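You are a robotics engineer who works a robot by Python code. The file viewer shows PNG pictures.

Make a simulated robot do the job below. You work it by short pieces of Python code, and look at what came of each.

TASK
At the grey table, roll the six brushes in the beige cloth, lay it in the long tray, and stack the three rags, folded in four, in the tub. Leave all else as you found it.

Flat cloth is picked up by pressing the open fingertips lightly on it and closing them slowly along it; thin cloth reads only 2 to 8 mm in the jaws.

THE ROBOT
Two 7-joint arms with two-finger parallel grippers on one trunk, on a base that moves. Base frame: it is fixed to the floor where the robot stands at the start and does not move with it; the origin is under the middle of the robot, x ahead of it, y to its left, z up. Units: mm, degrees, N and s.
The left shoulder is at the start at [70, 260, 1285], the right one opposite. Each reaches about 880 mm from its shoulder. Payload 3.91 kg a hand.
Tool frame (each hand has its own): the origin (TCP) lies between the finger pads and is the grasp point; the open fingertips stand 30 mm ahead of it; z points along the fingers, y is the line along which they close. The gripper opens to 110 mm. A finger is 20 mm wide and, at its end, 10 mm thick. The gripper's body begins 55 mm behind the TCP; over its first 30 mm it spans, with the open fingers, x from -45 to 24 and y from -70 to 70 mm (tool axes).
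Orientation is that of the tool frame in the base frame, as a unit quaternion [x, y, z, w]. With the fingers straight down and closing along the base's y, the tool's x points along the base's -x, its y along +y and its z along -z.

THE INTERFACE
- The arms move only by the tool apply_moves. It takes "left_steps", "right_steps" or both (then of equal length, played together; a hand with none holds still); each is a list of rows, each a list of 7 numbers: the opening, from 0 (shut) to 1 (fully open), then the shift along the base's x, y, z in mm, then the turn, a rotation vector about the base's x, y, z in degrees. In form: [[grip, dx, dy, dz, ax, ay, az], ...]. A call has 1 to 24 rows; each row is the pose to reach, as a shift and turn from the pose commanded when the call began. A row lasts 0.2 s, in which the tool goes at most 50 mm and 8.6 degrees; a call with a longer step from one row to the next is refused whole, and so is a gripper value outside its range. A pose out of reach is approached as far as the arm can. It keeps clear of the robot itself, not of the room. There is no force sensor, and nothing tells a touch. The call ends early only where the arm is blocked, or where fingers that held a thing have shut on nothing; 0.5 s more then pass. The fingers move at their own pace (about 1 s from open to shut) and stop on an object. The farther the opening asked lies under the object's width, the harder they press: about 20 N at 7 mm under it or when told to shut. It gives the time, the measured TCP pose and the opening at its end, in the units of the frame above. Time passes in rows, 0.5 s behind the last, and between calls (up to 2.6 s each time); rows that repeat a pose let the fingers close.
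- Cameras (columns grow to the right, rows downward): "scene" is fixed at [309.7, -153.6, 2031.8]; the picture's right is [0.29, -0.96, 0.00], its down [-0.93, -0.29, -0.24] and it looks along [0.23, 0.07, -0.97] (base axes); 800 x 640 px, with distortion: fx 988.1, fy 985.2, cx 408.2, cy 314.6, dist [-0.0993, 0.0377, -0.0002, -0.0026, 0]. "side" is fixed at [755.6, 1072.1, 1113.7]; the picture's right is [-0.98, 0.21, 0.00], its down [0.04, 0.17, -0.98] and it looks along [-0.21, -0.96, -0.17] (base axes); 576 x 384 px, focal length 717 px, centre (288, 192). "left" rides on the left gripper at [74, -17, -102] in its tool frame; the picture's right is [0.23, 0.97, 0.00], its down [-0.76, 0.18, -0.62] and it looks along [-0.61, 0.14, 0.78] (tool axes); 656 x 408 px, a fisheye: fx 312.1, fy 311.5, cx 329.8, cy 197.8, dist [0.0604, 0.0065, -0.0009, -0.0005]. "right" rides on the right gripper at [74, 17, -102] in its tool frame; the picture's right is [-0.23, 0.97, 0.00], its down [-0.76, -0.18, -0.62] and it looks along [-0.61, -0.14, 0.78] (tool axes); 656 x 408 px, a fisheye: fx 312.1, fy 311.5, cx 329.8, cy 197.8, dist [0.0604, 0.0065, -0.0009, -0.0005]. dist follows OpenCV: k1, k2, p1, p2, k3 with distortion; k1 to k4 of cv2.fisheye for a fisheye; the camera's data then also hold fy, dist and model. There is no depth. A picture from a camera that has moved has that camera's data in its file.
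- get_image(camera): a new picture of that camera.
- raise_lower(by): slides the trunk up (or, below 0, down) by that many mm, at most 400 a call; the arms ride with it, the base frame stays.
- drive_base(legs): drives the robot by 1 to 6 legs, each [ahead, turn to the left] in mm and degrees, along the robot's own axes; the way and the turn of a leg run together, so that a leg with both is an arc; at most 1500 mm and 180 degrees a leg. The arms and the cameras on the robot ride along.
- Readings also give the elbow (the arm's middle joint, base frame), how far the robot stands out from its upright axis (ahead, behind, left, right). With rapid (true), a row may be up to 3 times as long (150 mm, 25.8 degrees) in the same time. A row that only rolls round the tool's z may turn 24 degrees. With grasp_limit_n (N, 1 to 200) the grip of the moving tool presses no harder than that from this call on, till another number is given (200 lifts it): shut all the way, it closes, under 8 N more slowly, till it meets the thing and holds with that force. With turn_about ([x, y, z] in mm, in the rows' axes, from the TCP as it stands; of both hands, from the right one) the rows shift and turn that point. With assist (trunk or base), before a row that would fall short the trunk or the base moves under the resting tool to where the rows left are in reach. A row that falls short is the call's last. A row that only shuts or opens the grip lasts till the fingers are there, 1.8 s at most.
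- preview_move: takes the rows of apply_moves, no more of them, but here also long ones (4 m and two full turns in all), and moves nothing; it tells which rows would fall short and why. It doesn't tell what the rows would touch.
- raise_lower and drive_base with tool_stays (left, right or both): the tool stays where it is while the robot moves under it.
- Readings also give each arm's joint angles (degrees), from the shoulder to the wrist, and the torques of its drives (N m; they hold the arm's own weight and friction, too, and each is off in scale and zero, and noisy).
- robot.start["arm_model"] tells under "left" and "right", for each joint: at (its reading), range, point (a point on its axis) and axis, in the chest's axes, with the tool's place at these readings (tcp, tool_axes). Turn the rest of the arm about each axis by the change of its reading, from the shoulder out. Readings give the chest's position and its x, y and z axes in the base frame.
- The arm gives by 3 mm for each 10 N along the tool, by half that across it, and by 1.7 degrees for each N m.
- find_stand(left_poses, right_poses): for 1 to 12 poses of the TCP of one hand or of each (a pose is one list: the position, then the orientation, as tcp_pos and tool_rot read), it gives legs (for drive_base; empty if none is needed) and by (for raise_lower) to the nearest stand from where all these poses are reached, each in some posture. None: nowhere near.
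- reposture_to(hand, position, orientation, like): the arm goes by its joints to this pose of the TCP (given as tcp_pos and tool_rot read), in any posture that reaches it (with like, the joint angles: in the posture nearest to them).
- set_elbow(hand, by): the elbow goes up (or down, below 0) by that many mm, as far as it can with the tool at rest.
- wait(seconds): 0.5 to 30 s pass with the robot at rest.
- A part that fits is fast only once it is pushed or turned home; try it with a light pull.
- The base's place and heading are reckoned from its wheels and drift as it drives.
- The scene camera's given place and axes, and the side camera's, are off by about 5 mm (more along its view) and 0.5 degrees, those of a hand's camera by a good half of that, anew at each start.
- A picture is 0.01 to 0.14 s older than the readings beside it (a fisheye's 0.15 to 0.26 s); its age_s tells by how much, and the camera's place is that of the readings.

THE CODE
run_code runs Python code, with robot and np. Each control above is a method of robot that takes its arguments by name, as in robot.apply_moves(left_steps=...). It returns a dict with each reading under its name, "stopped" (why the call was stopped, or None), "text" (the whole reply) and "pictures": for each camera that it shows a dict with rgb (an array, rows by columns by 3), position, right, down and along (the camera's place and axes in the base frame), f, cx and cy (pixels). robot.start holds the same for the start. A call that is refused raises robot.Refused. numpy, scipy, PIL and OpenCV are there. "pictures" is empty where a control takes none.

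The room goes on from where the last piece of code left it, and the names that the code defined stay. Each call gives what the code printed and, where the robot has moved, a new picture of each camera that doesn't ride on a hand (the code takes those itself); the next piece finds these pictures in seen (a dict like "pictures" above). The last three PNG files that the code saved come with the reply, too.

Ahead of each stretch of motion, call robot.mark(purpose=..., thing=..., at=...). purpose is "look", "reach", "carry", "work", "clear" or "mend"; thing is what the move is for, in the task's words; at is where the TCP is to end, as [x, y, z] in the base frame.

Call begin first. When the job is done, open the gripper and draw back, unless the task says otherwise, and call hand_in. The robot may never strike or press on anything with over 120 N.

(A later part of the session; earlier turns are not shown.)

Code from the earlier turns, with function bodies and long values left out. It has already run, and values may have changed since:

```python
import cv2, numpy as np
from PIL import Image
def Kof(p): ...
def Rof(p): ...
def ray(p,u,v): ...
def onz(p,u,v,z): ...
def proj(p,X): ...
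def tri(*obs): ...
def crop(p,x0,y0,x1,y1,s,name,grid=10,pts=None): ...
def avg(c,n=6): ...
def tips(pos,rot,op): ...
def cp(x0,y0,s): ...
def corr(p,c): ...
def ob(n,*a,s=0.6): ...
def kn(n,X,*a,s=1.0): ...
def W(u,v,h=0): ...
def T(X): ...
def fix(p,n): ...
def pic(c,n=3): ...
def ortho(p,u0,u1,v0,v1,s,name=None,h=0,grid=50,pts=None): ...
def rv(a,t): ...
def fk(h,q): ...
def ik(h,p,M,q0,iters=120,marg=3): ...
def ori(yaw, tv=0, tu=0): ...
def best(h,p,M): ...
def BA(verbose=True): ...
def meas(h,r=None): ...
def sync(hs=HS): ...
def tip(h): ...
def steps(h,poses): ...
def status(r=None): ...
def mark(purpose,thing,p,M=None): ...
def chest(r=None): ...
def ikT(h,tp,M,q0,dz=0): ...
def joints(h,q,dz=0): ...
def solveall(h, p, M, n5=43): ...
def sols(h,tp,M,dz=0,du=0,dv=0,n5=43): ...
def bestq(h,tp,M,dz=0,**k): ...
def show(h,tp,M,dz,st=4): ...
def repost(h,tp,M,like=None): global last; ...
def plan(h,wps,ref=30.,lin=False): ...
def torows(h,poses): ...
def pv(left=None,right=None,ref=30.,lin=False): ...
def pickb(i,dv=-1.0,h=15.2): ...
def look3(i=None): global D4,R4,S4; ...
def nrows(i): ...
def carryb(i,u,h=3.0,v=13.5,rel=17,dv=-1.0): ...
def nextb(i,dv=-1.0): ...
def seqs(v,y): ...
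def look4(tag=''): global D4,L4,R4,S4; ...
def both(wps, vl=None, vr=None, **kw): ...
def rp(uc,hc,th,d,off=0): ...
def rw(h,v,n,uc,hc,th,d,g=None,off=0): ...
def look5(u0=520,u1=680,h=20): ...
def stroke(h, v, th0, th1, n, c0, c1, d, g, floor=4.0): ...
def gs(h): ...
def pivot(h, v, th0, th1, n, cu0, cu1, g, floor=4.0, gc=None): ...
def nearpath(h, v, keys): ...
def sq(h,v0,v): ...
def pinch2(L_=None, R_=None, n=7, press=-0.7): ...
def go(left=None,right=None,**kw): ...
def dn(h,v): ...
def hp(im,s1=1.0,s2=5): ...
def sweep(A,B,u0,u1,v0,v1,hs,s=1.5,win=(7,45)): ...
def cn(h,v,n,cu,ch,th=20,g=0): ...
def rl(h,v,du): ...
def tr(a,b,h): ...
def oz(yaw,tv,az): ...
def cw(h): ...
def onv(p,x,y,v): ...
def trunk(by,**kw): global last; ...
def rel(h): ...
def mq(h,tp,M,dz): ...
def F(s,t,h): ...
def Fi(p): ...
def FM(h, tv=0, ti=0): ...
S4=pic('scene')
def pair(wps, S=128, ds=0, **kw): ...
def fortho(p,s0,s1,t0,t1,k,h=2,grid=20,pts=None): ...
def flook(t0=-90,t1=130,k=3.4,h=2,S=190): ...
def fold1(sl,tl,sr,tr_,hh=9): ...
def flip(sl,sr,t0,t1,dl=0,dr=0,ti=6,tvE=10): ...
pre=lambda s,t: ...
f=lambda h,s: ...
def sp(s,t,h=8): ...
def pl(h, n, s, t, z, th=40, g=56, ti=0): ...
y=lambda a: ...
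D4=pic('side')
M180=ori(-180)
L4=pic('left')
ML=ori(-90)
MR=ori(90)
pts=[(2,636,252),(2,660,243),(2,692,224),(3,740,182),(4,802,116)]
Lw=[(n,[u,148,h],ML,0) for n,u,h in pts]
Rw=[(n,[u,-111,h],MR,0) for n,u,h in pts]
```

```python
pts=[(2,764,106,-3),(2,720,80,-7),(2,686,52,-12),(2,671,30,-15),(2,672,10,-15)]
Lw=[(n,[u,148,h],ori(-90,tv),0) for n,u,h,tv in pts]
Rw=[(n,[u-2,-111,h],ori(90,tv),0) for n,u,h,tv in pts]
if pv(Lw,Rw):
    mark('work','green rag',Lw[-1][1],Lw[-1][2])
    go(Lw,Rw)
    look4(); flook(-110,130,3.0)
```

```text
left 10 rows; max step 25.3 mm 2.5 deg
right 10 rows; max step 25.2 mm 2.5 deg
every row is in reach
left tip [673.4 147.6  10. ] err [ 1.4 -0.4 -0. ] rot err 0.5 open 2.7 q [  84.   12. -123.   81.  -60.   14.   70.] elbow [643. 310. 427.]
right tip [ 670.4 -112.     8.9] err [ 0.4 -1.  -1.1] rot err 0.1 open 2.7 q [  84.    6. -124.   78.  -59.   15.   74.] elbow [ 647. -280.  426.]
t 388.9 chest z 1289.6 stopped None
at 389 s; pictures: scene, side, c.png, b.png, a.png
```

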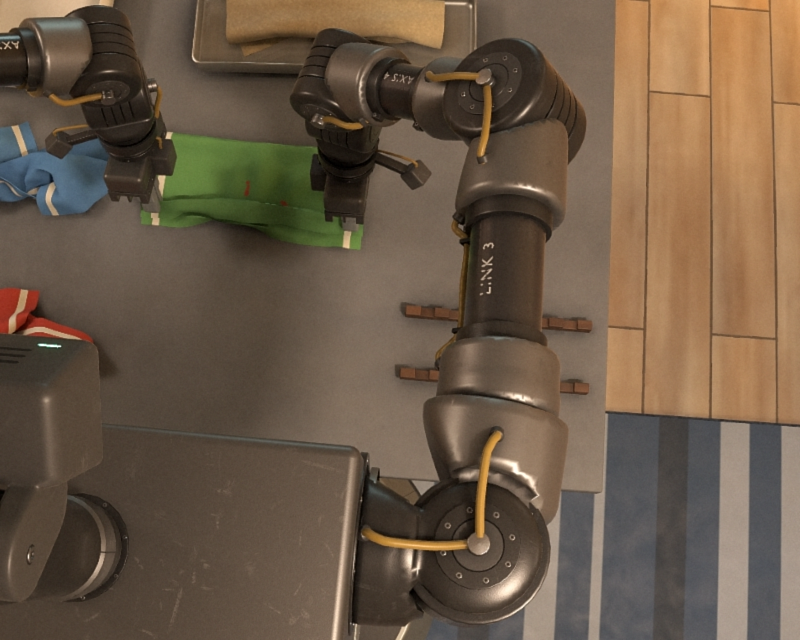

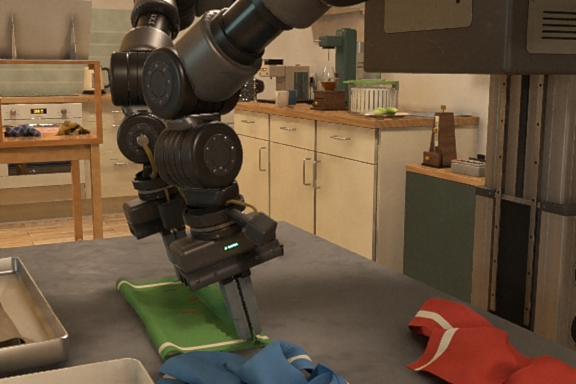

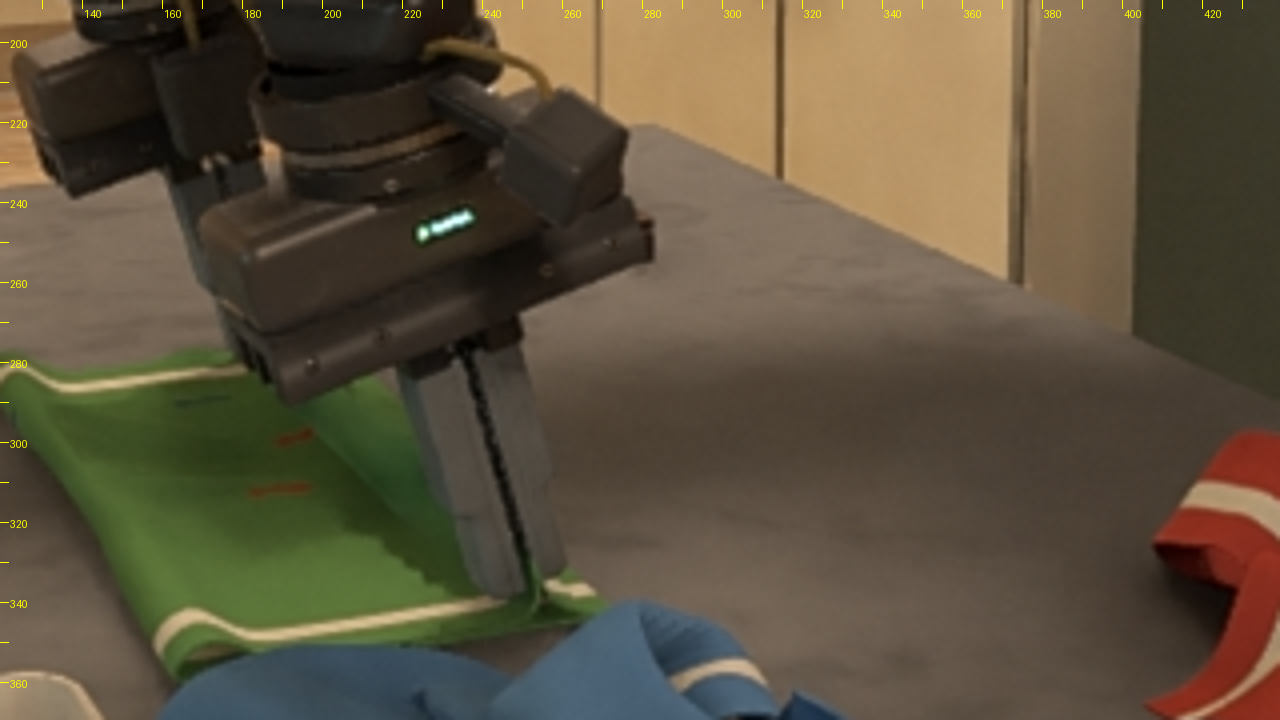

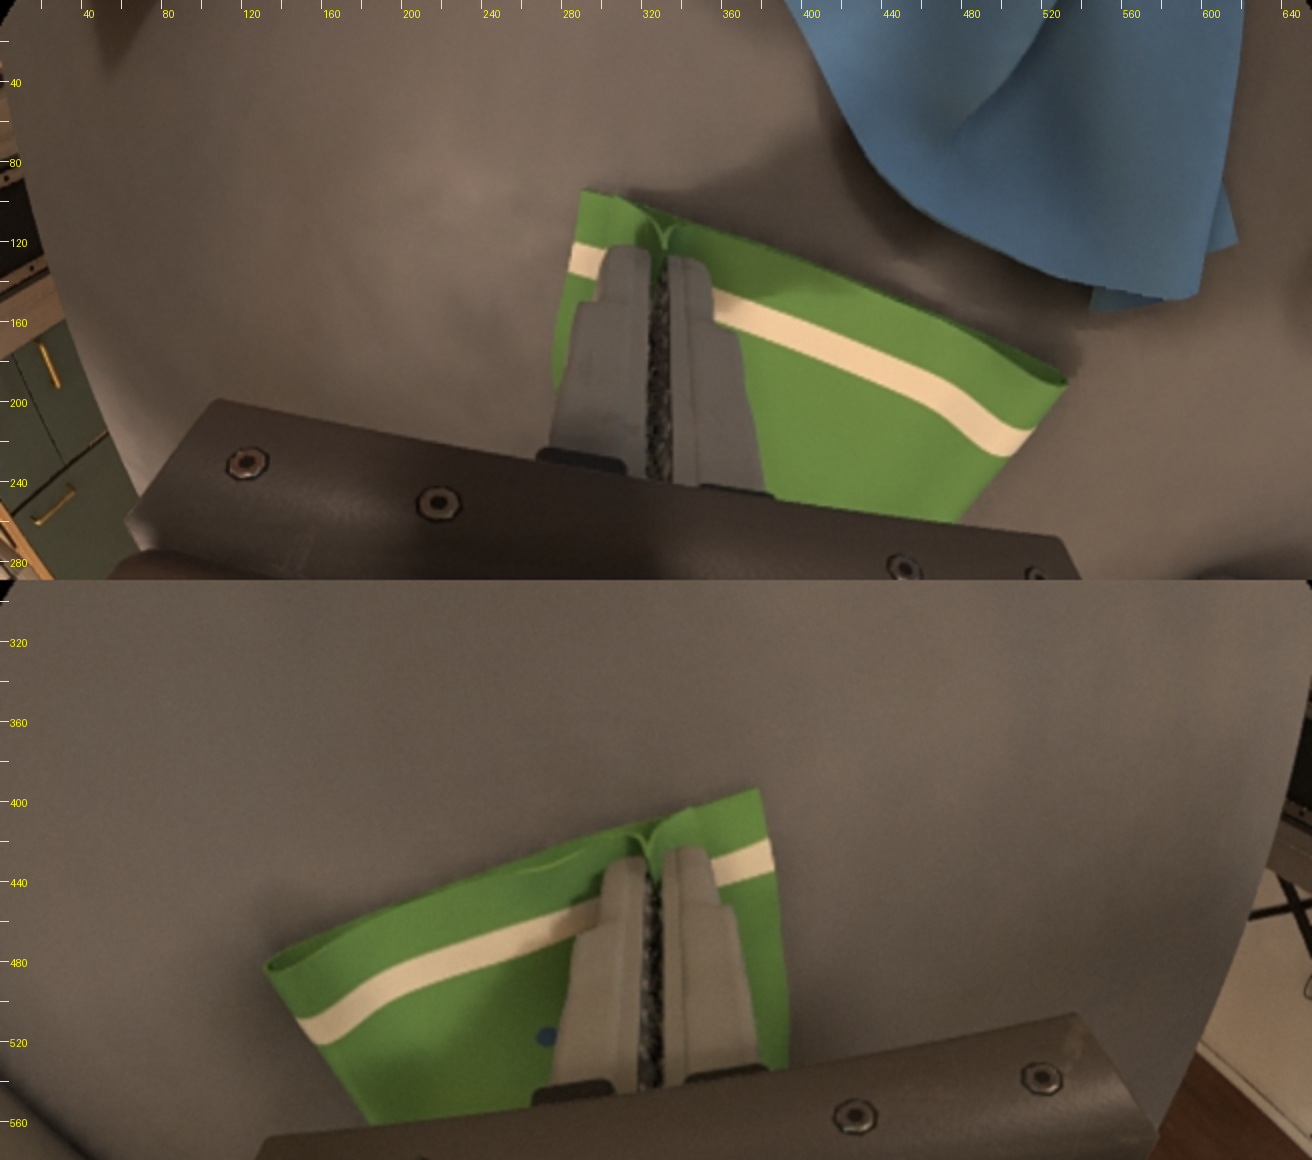

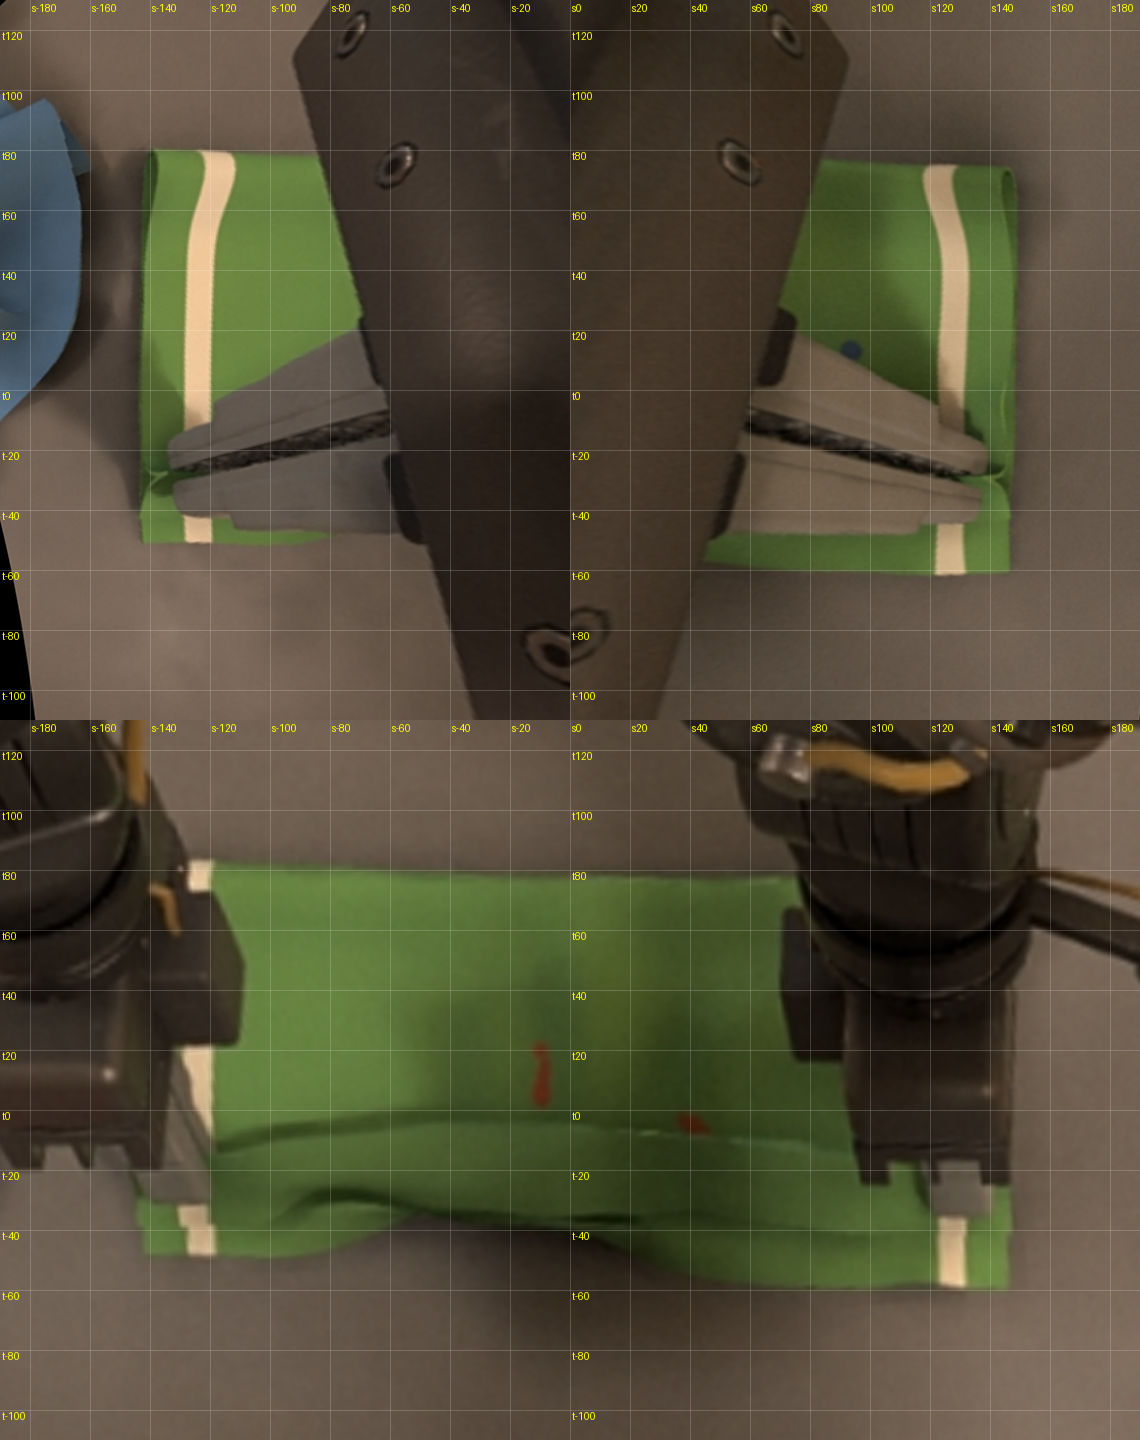

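```python
Lw=[(1,None,None,28),(1,),(2,[684,146,48],ori(-98,-9),40),(10,F(1,14,48),M180,76)]
Rw=[(1,None,None,28),(1,),(2,[682,-113,48],ori(90,-9),40),(6,[690,-215,120],ori(90),50)]
if pv(Lw,Rw):
    mark('reach','green rag',Lw[-1][1],M180)
    go(Lw,Rw)
    look4()
    Image.fromarray(np.vstack([fortho(L4,-190,190,-100,110,3.4,3),fortho(S4,-190,190,-100,110,3.4,3)])).save('a.png')
```

```text
left 14 rows; max step 21.3 mm 8.2 deg
right 14 rows; max step 28.6 mm 3.0 deg
every row is in reach
left tip [715.5  18.8  47.9] err [ 1.5 -0.2 -0.1] rot err 0.4 open 75.7 q [  91.   -5. -128.   80.  -53.    8.   -3.] elbow [647. 199. 474.]
right tip [ 691.2 -216.2  119.2] err [ 1.2 -1.2 -0.8] rot err 0.4 open 48.8 q [ 100.   26. -122.  107.  -61.    0.   79.] elbow [ 621. -407.  525.]
t 392.9 chest z 1289.0 stopped None
at 393 s; pictures: scene, side, c.png, b.png, a.png
```

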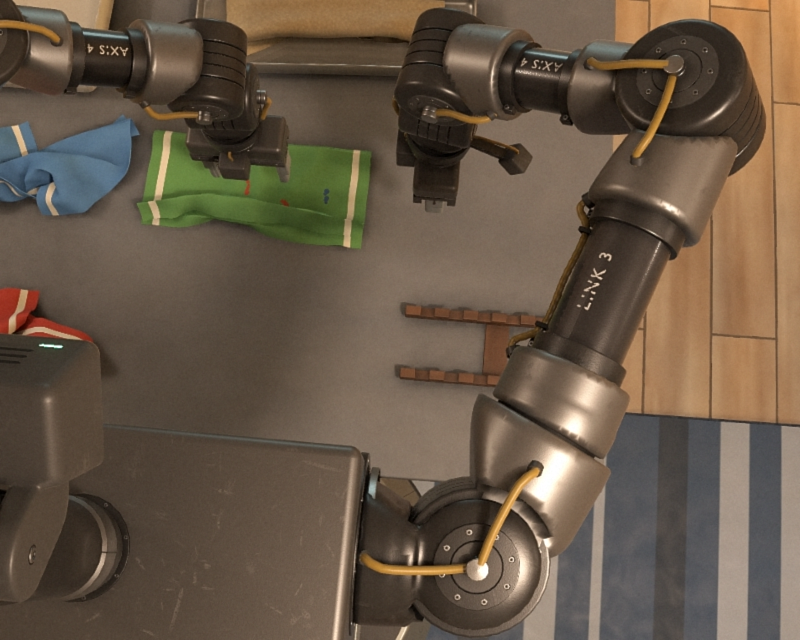

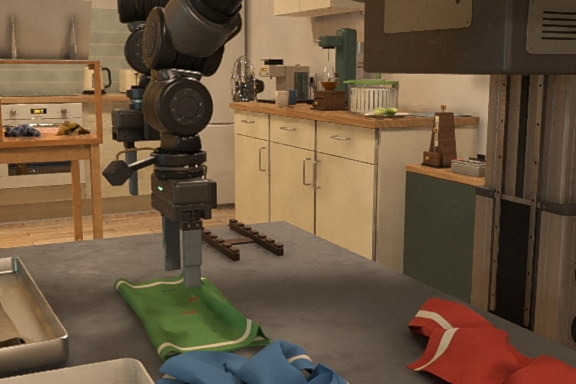

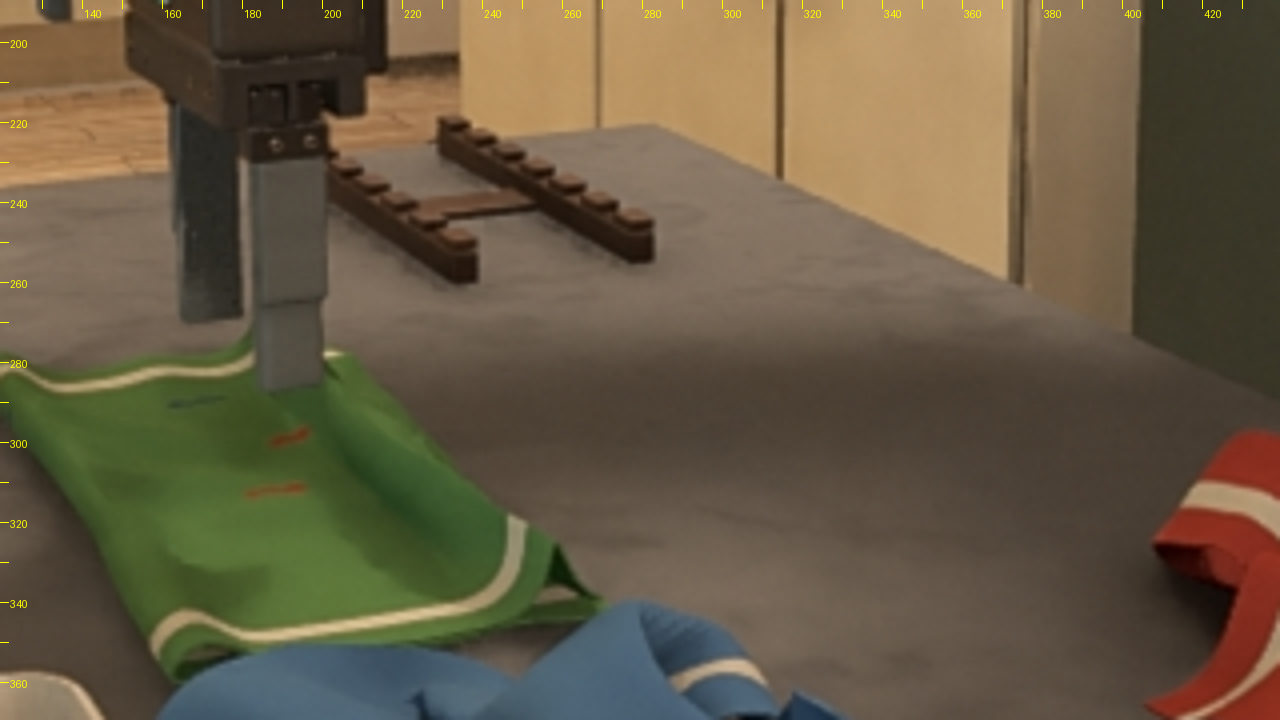

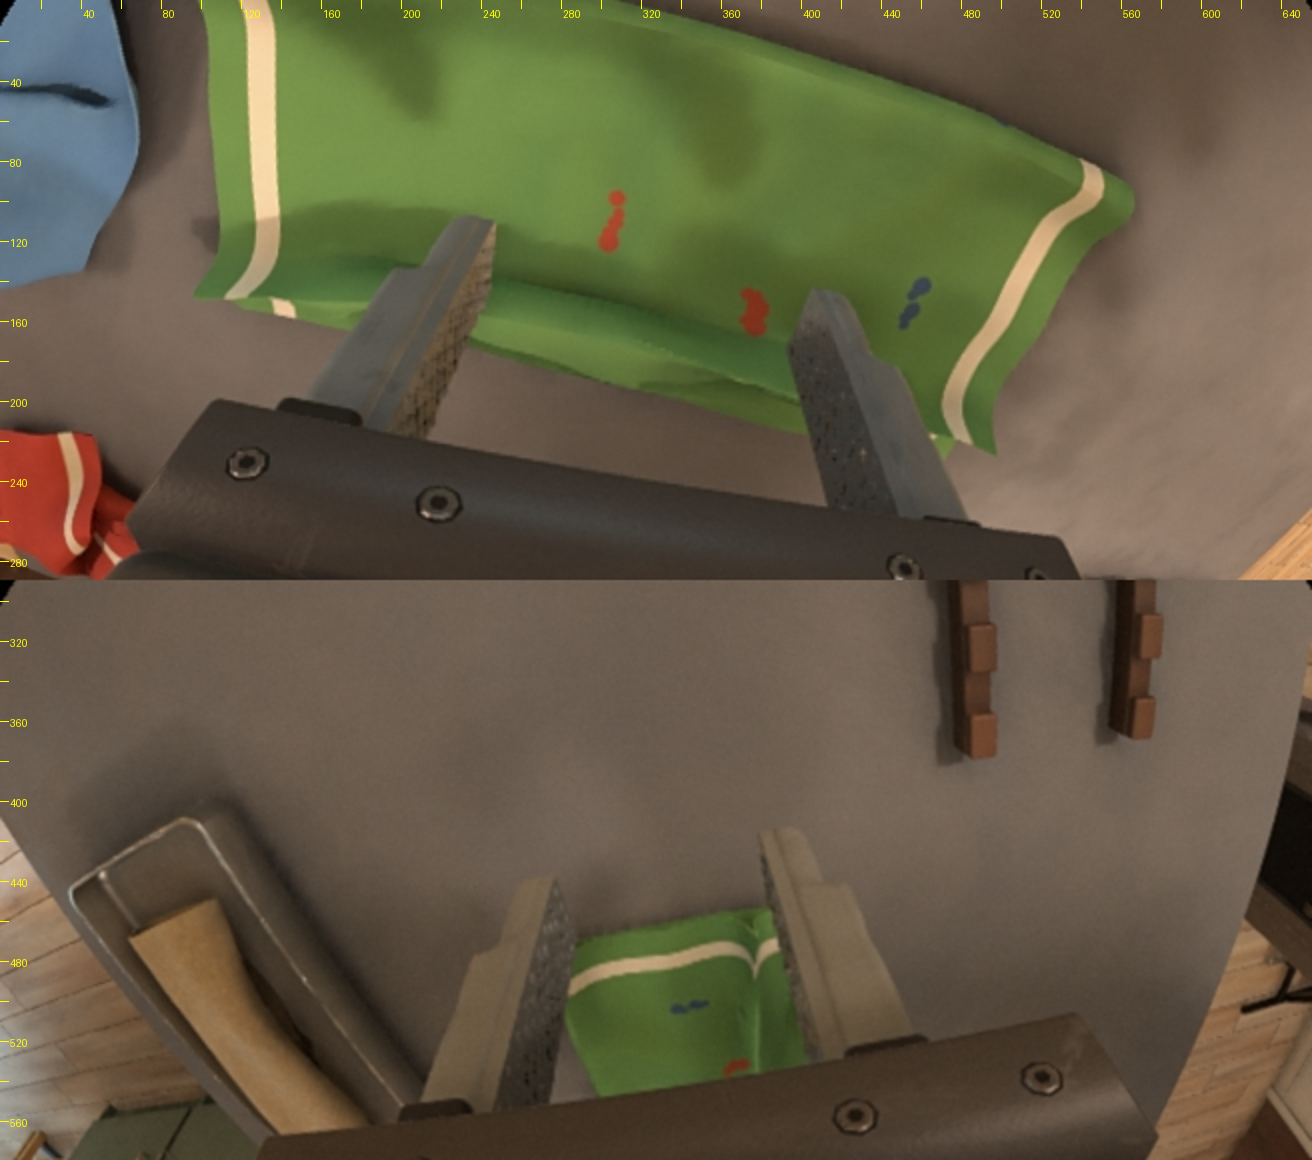

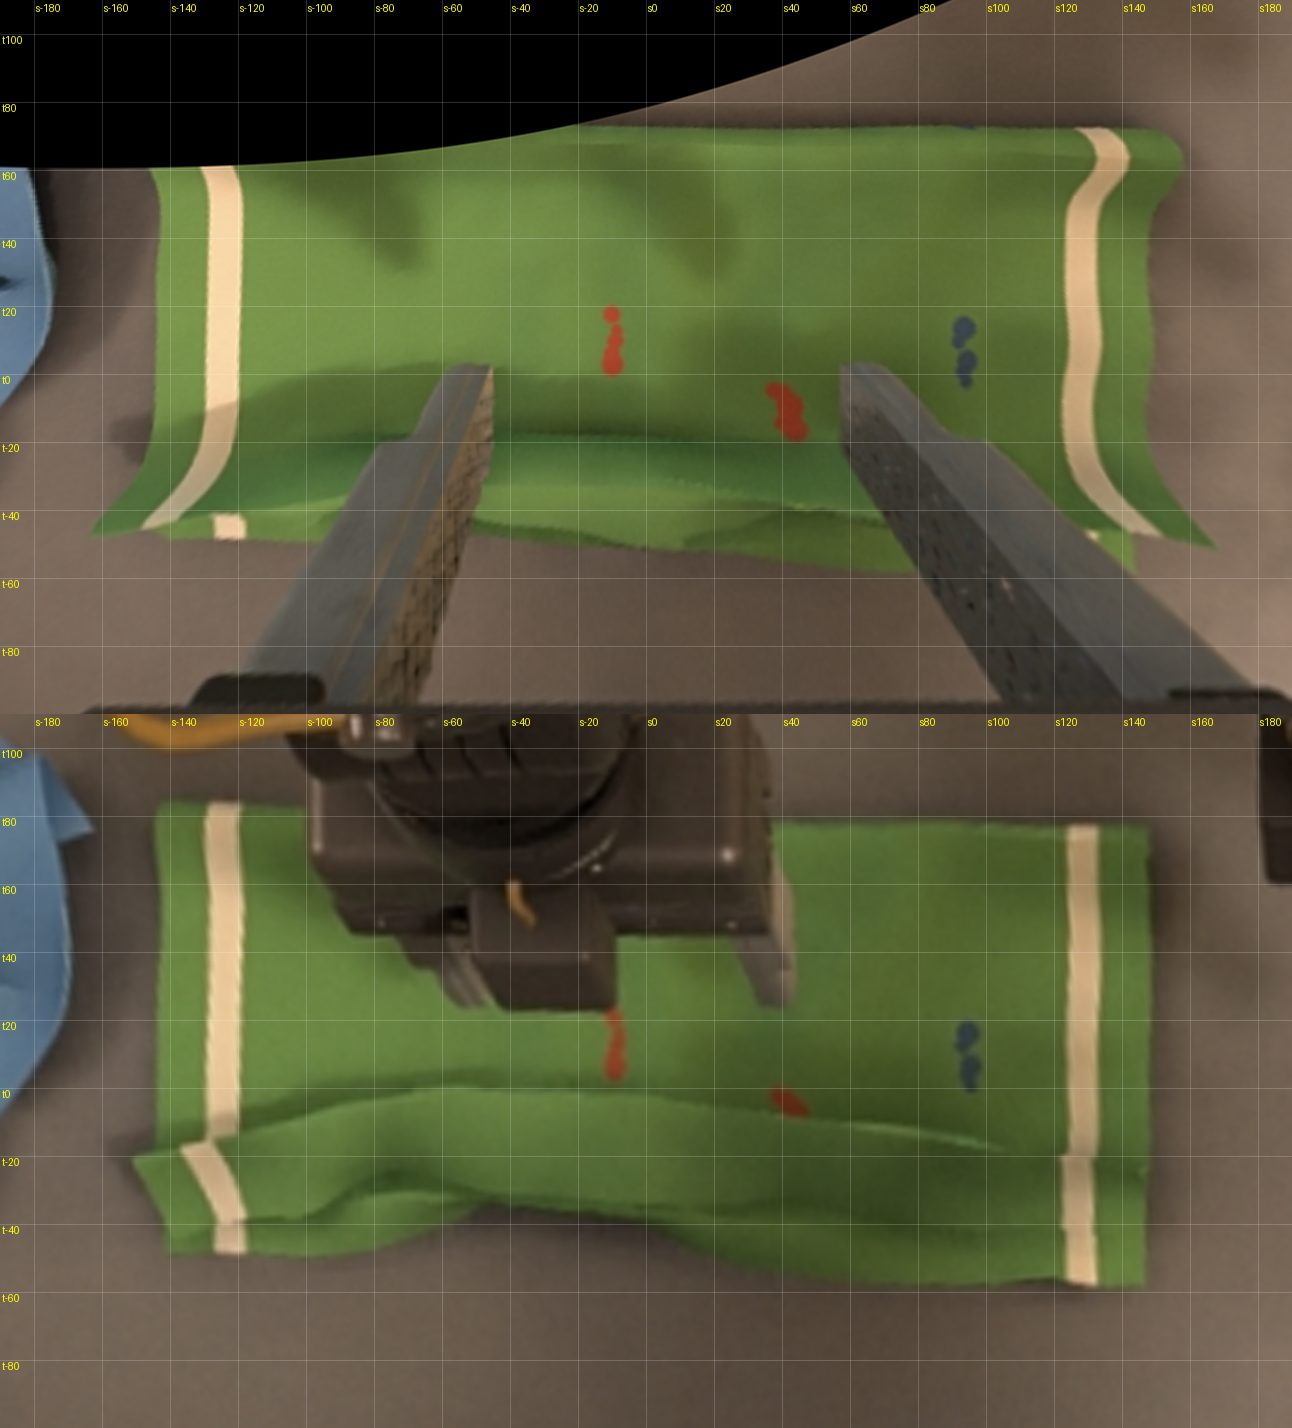

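```python
Lw=[(2,F(1.5,14,14),M180,76),(1,F(1.5,14,6),M180,76),(2,F(1.5,14,0.4),M180,76)]
mark('reach','green rag',Lw[-1][1],M180)
go(Lw,quiet=True)
mark('work','green rag',Lw[-1][1],M180)
go([(5,None,None,28)])
look4()
crop(L4,200,0,480,260,5,'b.png')
crop(S4,130,100,380,270,5,'a.png')
```

```text
left tip [715.7  18.    2.2] err [ 1.7 -0.5  1.8] rot err 0.2 open 26.9 q [  85.   -5. -127.   73.  -54.    4.   -8.] elbow [643. 194. 429.]
right tip [ 690.9 -216.2  119.4] err [ 0.9 -1.2 -0.6] rot err 0.2 open 48.8 q [ 100.   26. -122.  107.  -61.    1.   79.] elbow [ 621. -407.  524.]
t 396.5 chest z 1288.7 stopped None
at 397 s; pictures: scene, side, c.png, b.png, a.png
```

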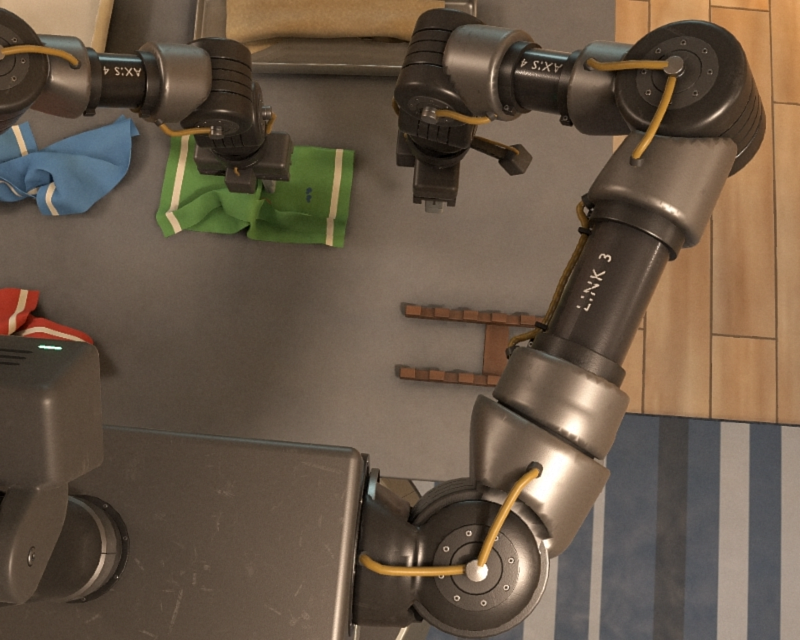

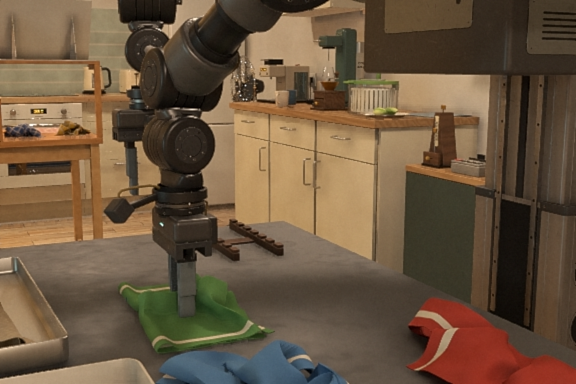

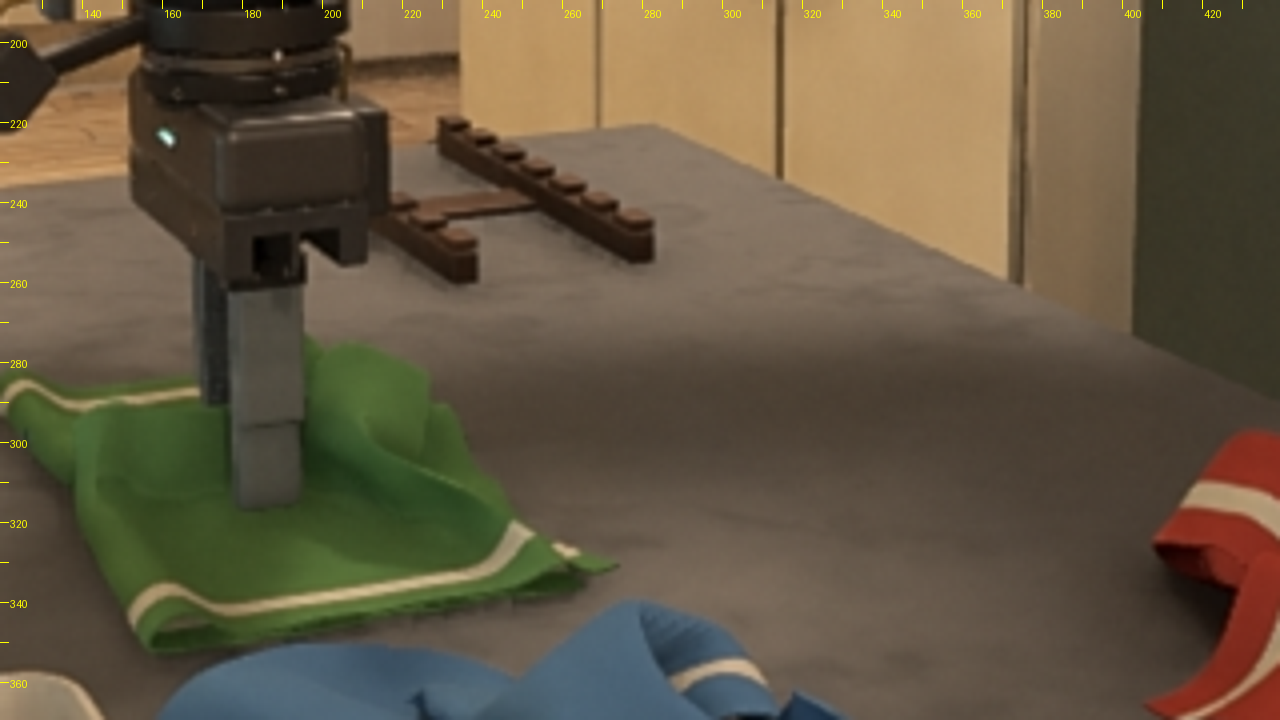

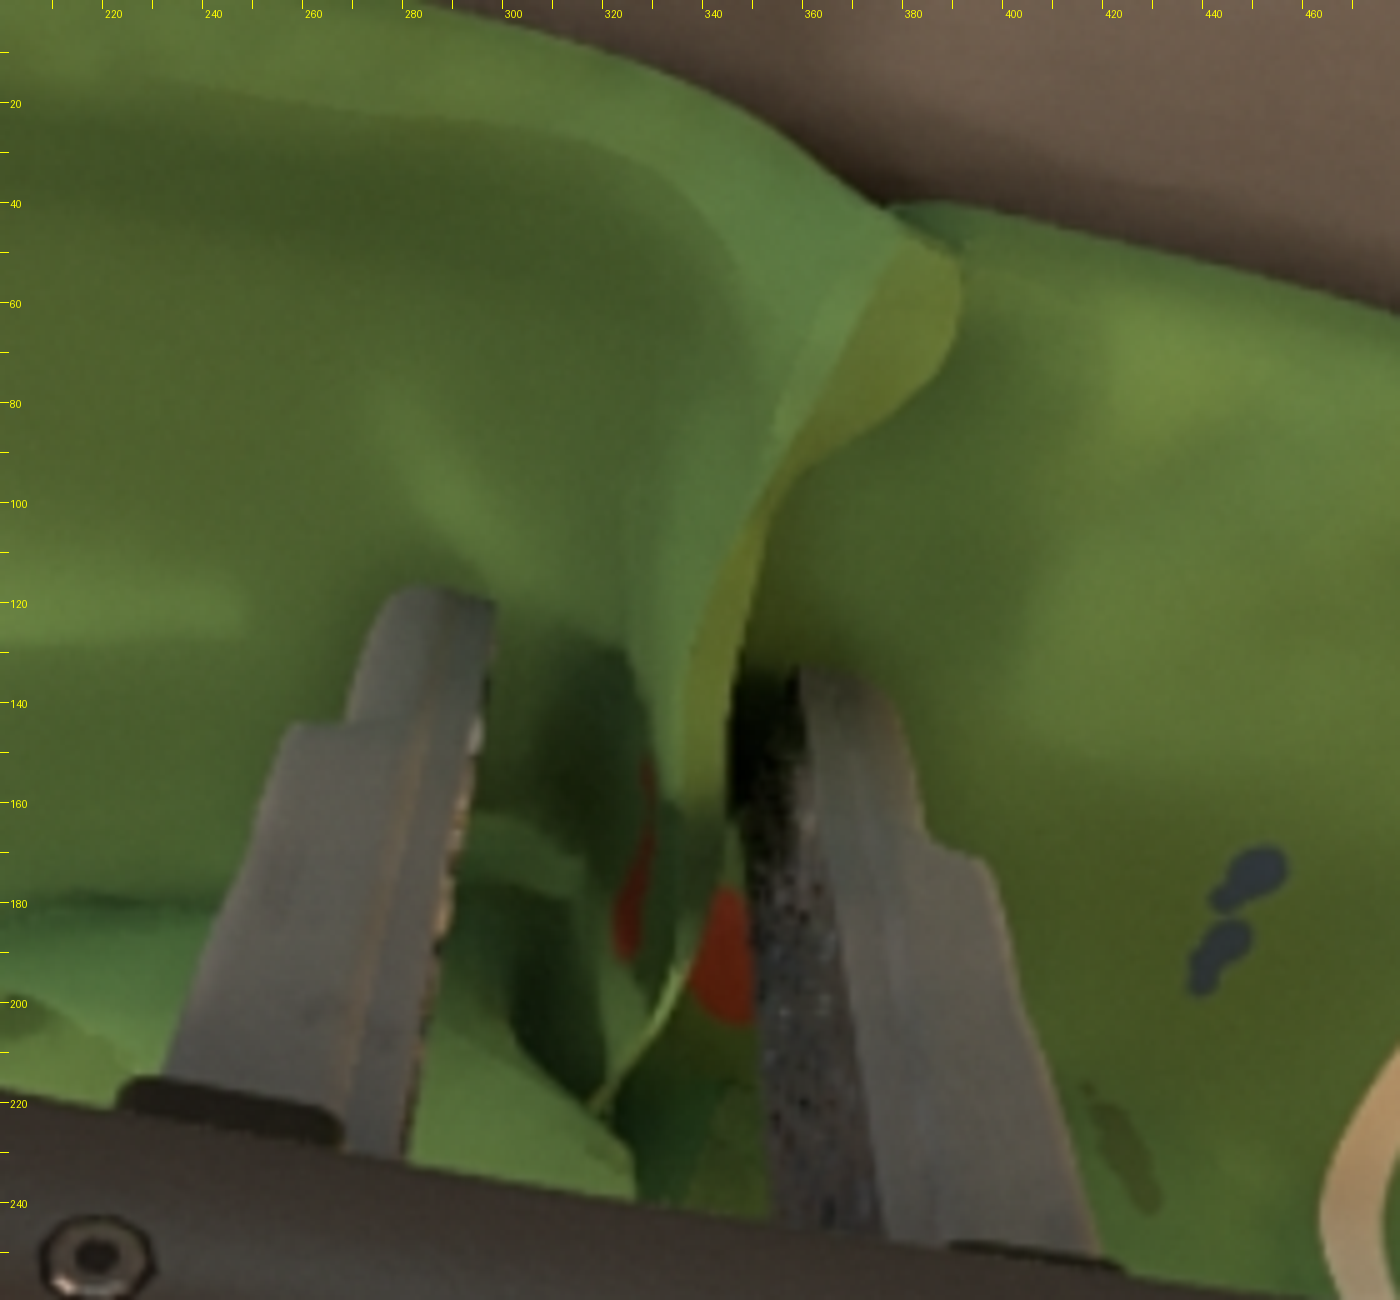

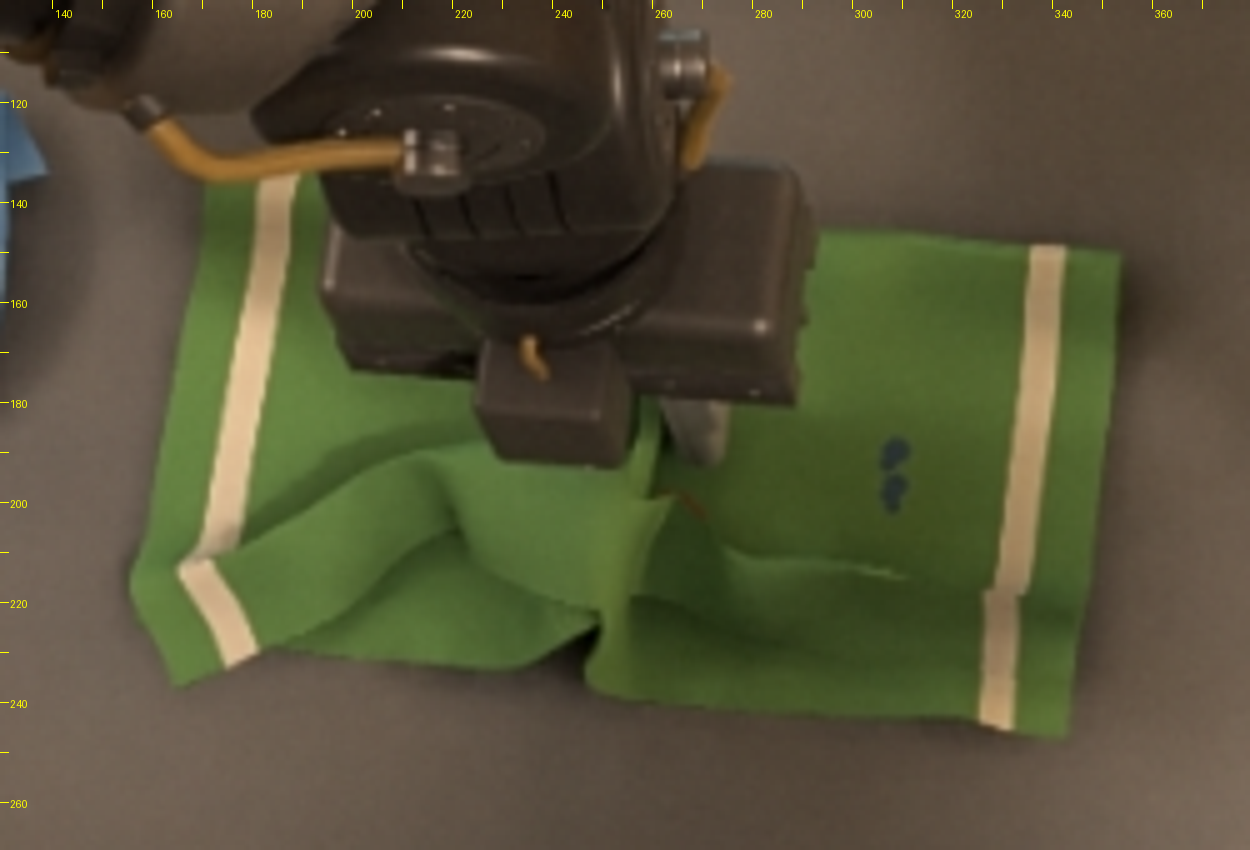

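```python
go([(3,None,None,0),(1,),(2,F(1.5,14,4),M180,0),(1,)])
look4()
crop(L4,200,0,480,260,5,'b.png')
crop(S4,130,100,380,270,5,'a.png')
```

```text
left tip [715.6  18.4   3.6] err [ 1.6 -0.1 -0.4] rot err 0.5 open 4.3 q [  85.   -5. -127.   73.  -54.    5.   -8.] elbow [643. 195. 430.]
right tip [ 691.1 -216.3  119.3] err [ 1.1 -1.3 -0.7] rot err 0.4 open 48.8 q [ 100.   26. -122.  107.  -61.    1.   79.] elbow [ 621. -407.  525.]
t 403.8 chest z 1288.7 stopped None
at 404 s; pictures: scene, side, c.png, b.png, a.png
```

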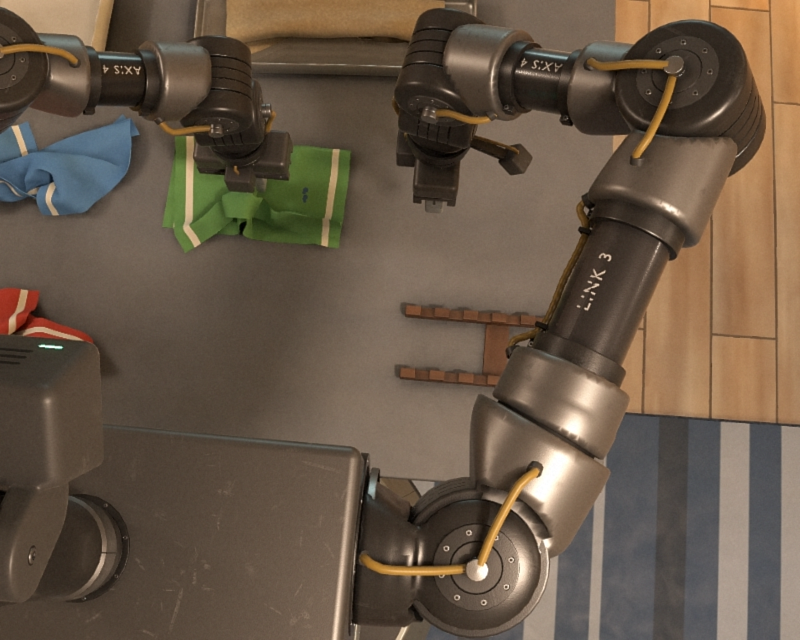

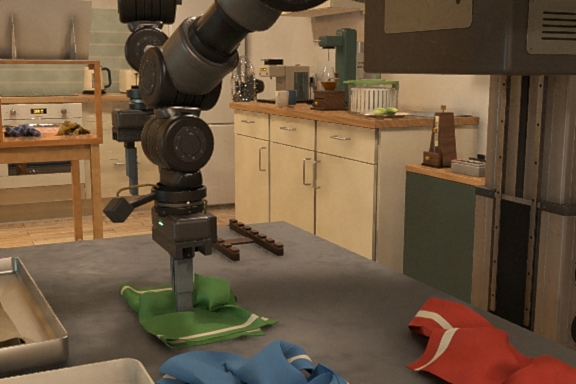

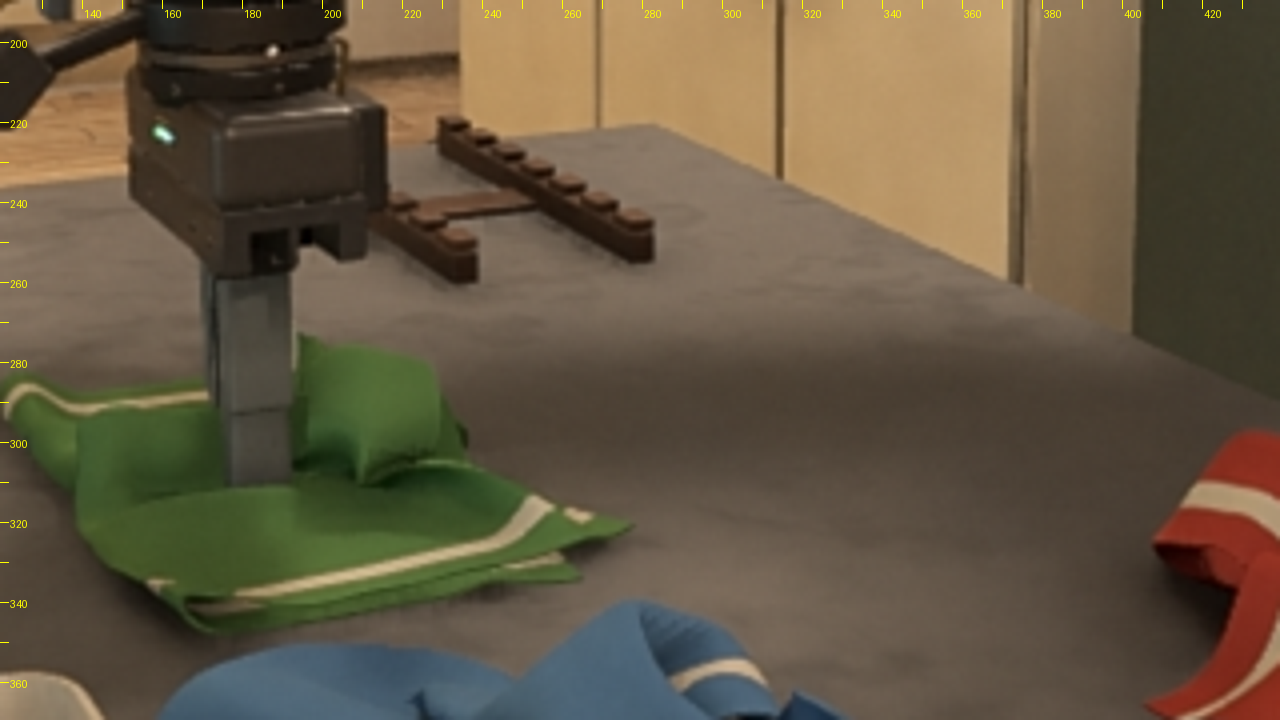

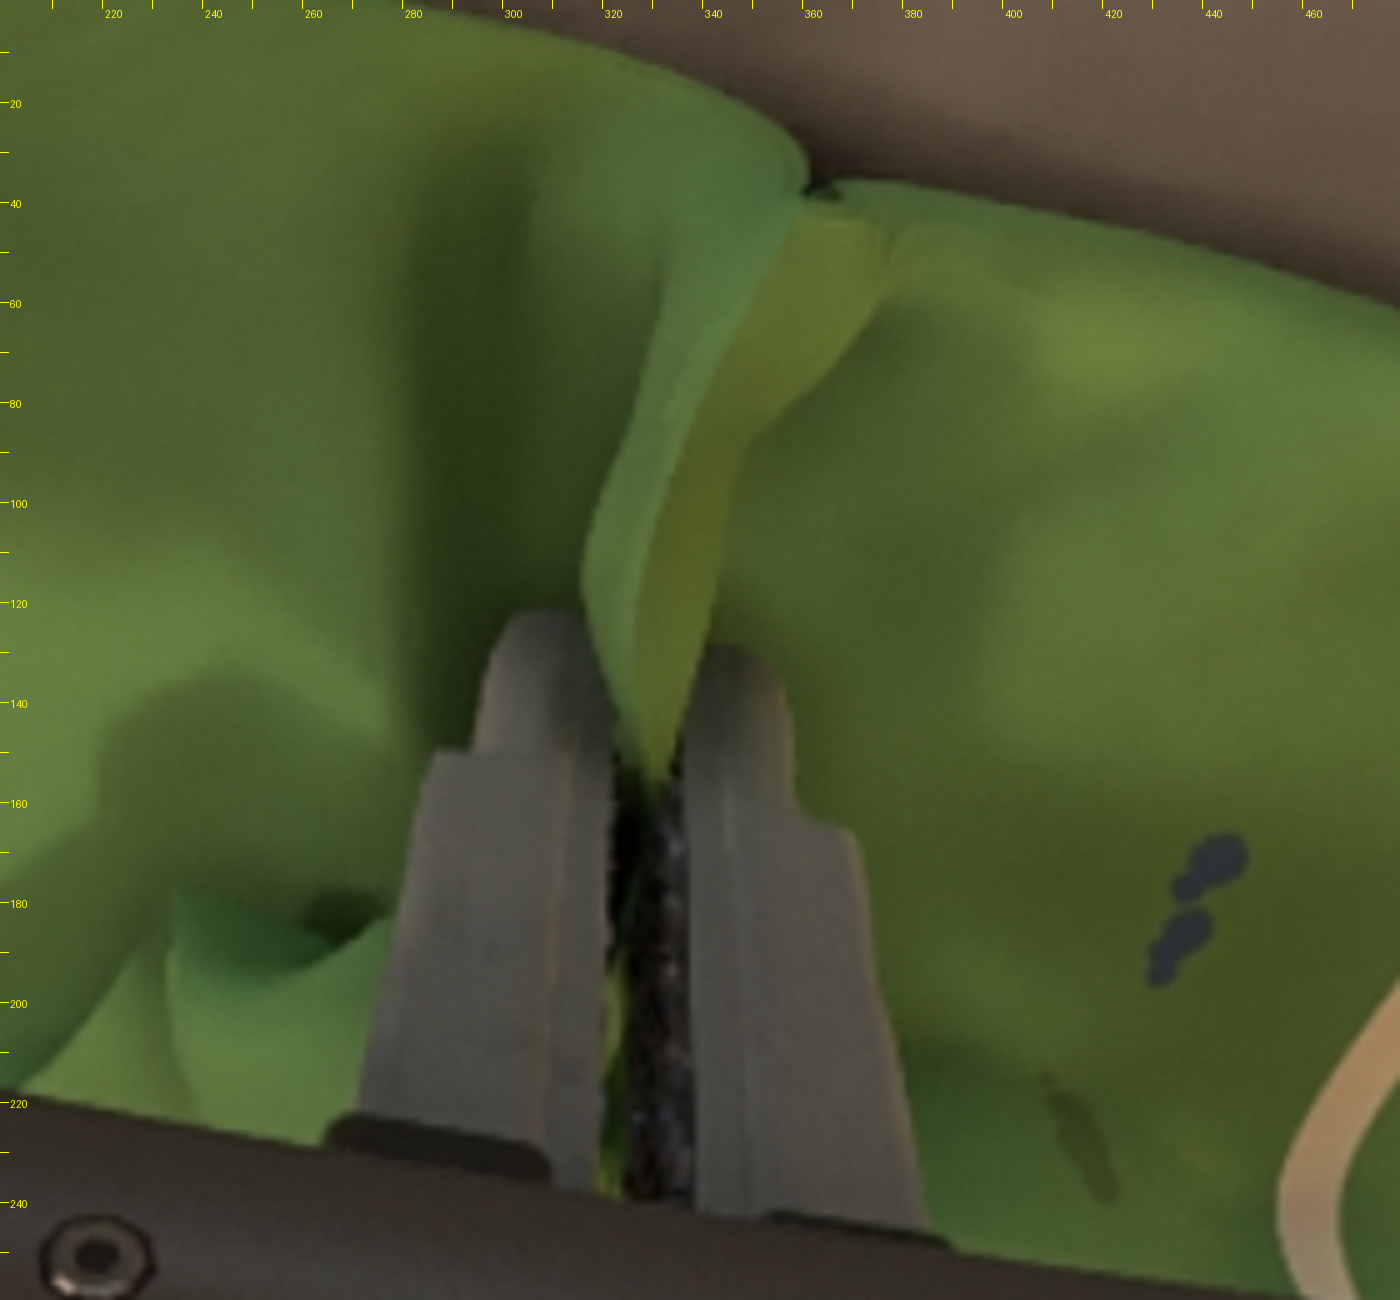

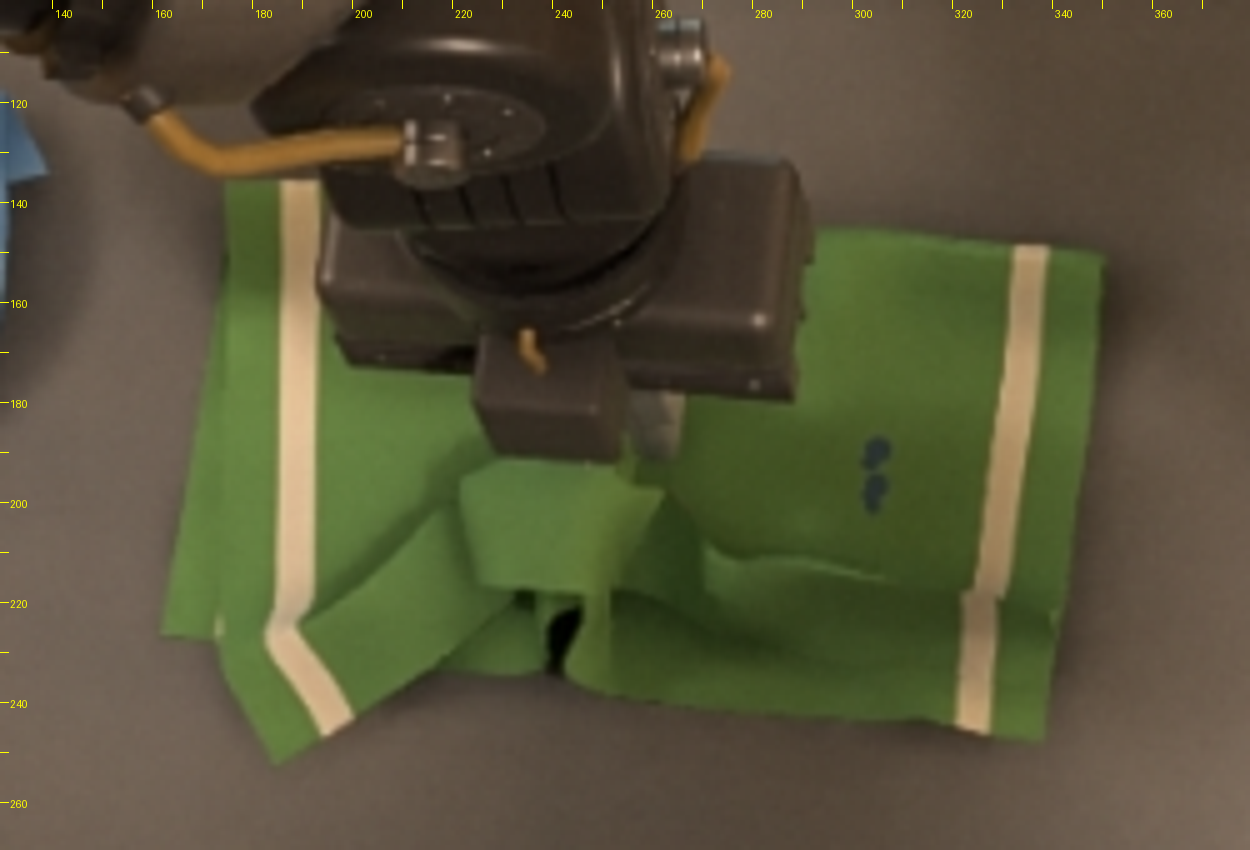

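```python
mark('work','green rag',F(1.5,14,140),M180)
go([(3,F(1.5,14,42),M180,0)])
look4()
crop(S4,130,100,380,270,5,'a.png')
```

```text
left tip [716.   18.   41.7] err [ 2.  -0.5 -0.3] rot err 0.5 open 4.3 q [  89.   -4. -124.   78.  -56.    6.   -6.] elbow [647. 204. 458.]
right tip [ 691.1 -216.2  119.2] err [ 1.1 -1.2 -0.8] rot err 0.4 open 48.8 q [ 100.   26. -122.  107.  -61.    1.   79.] elbow [ 621. -407.  524.]
t 404.8 chest z 1288.7 stopped None
at 405 s; pictures: scene, side, c.png, b.png, a.png
```

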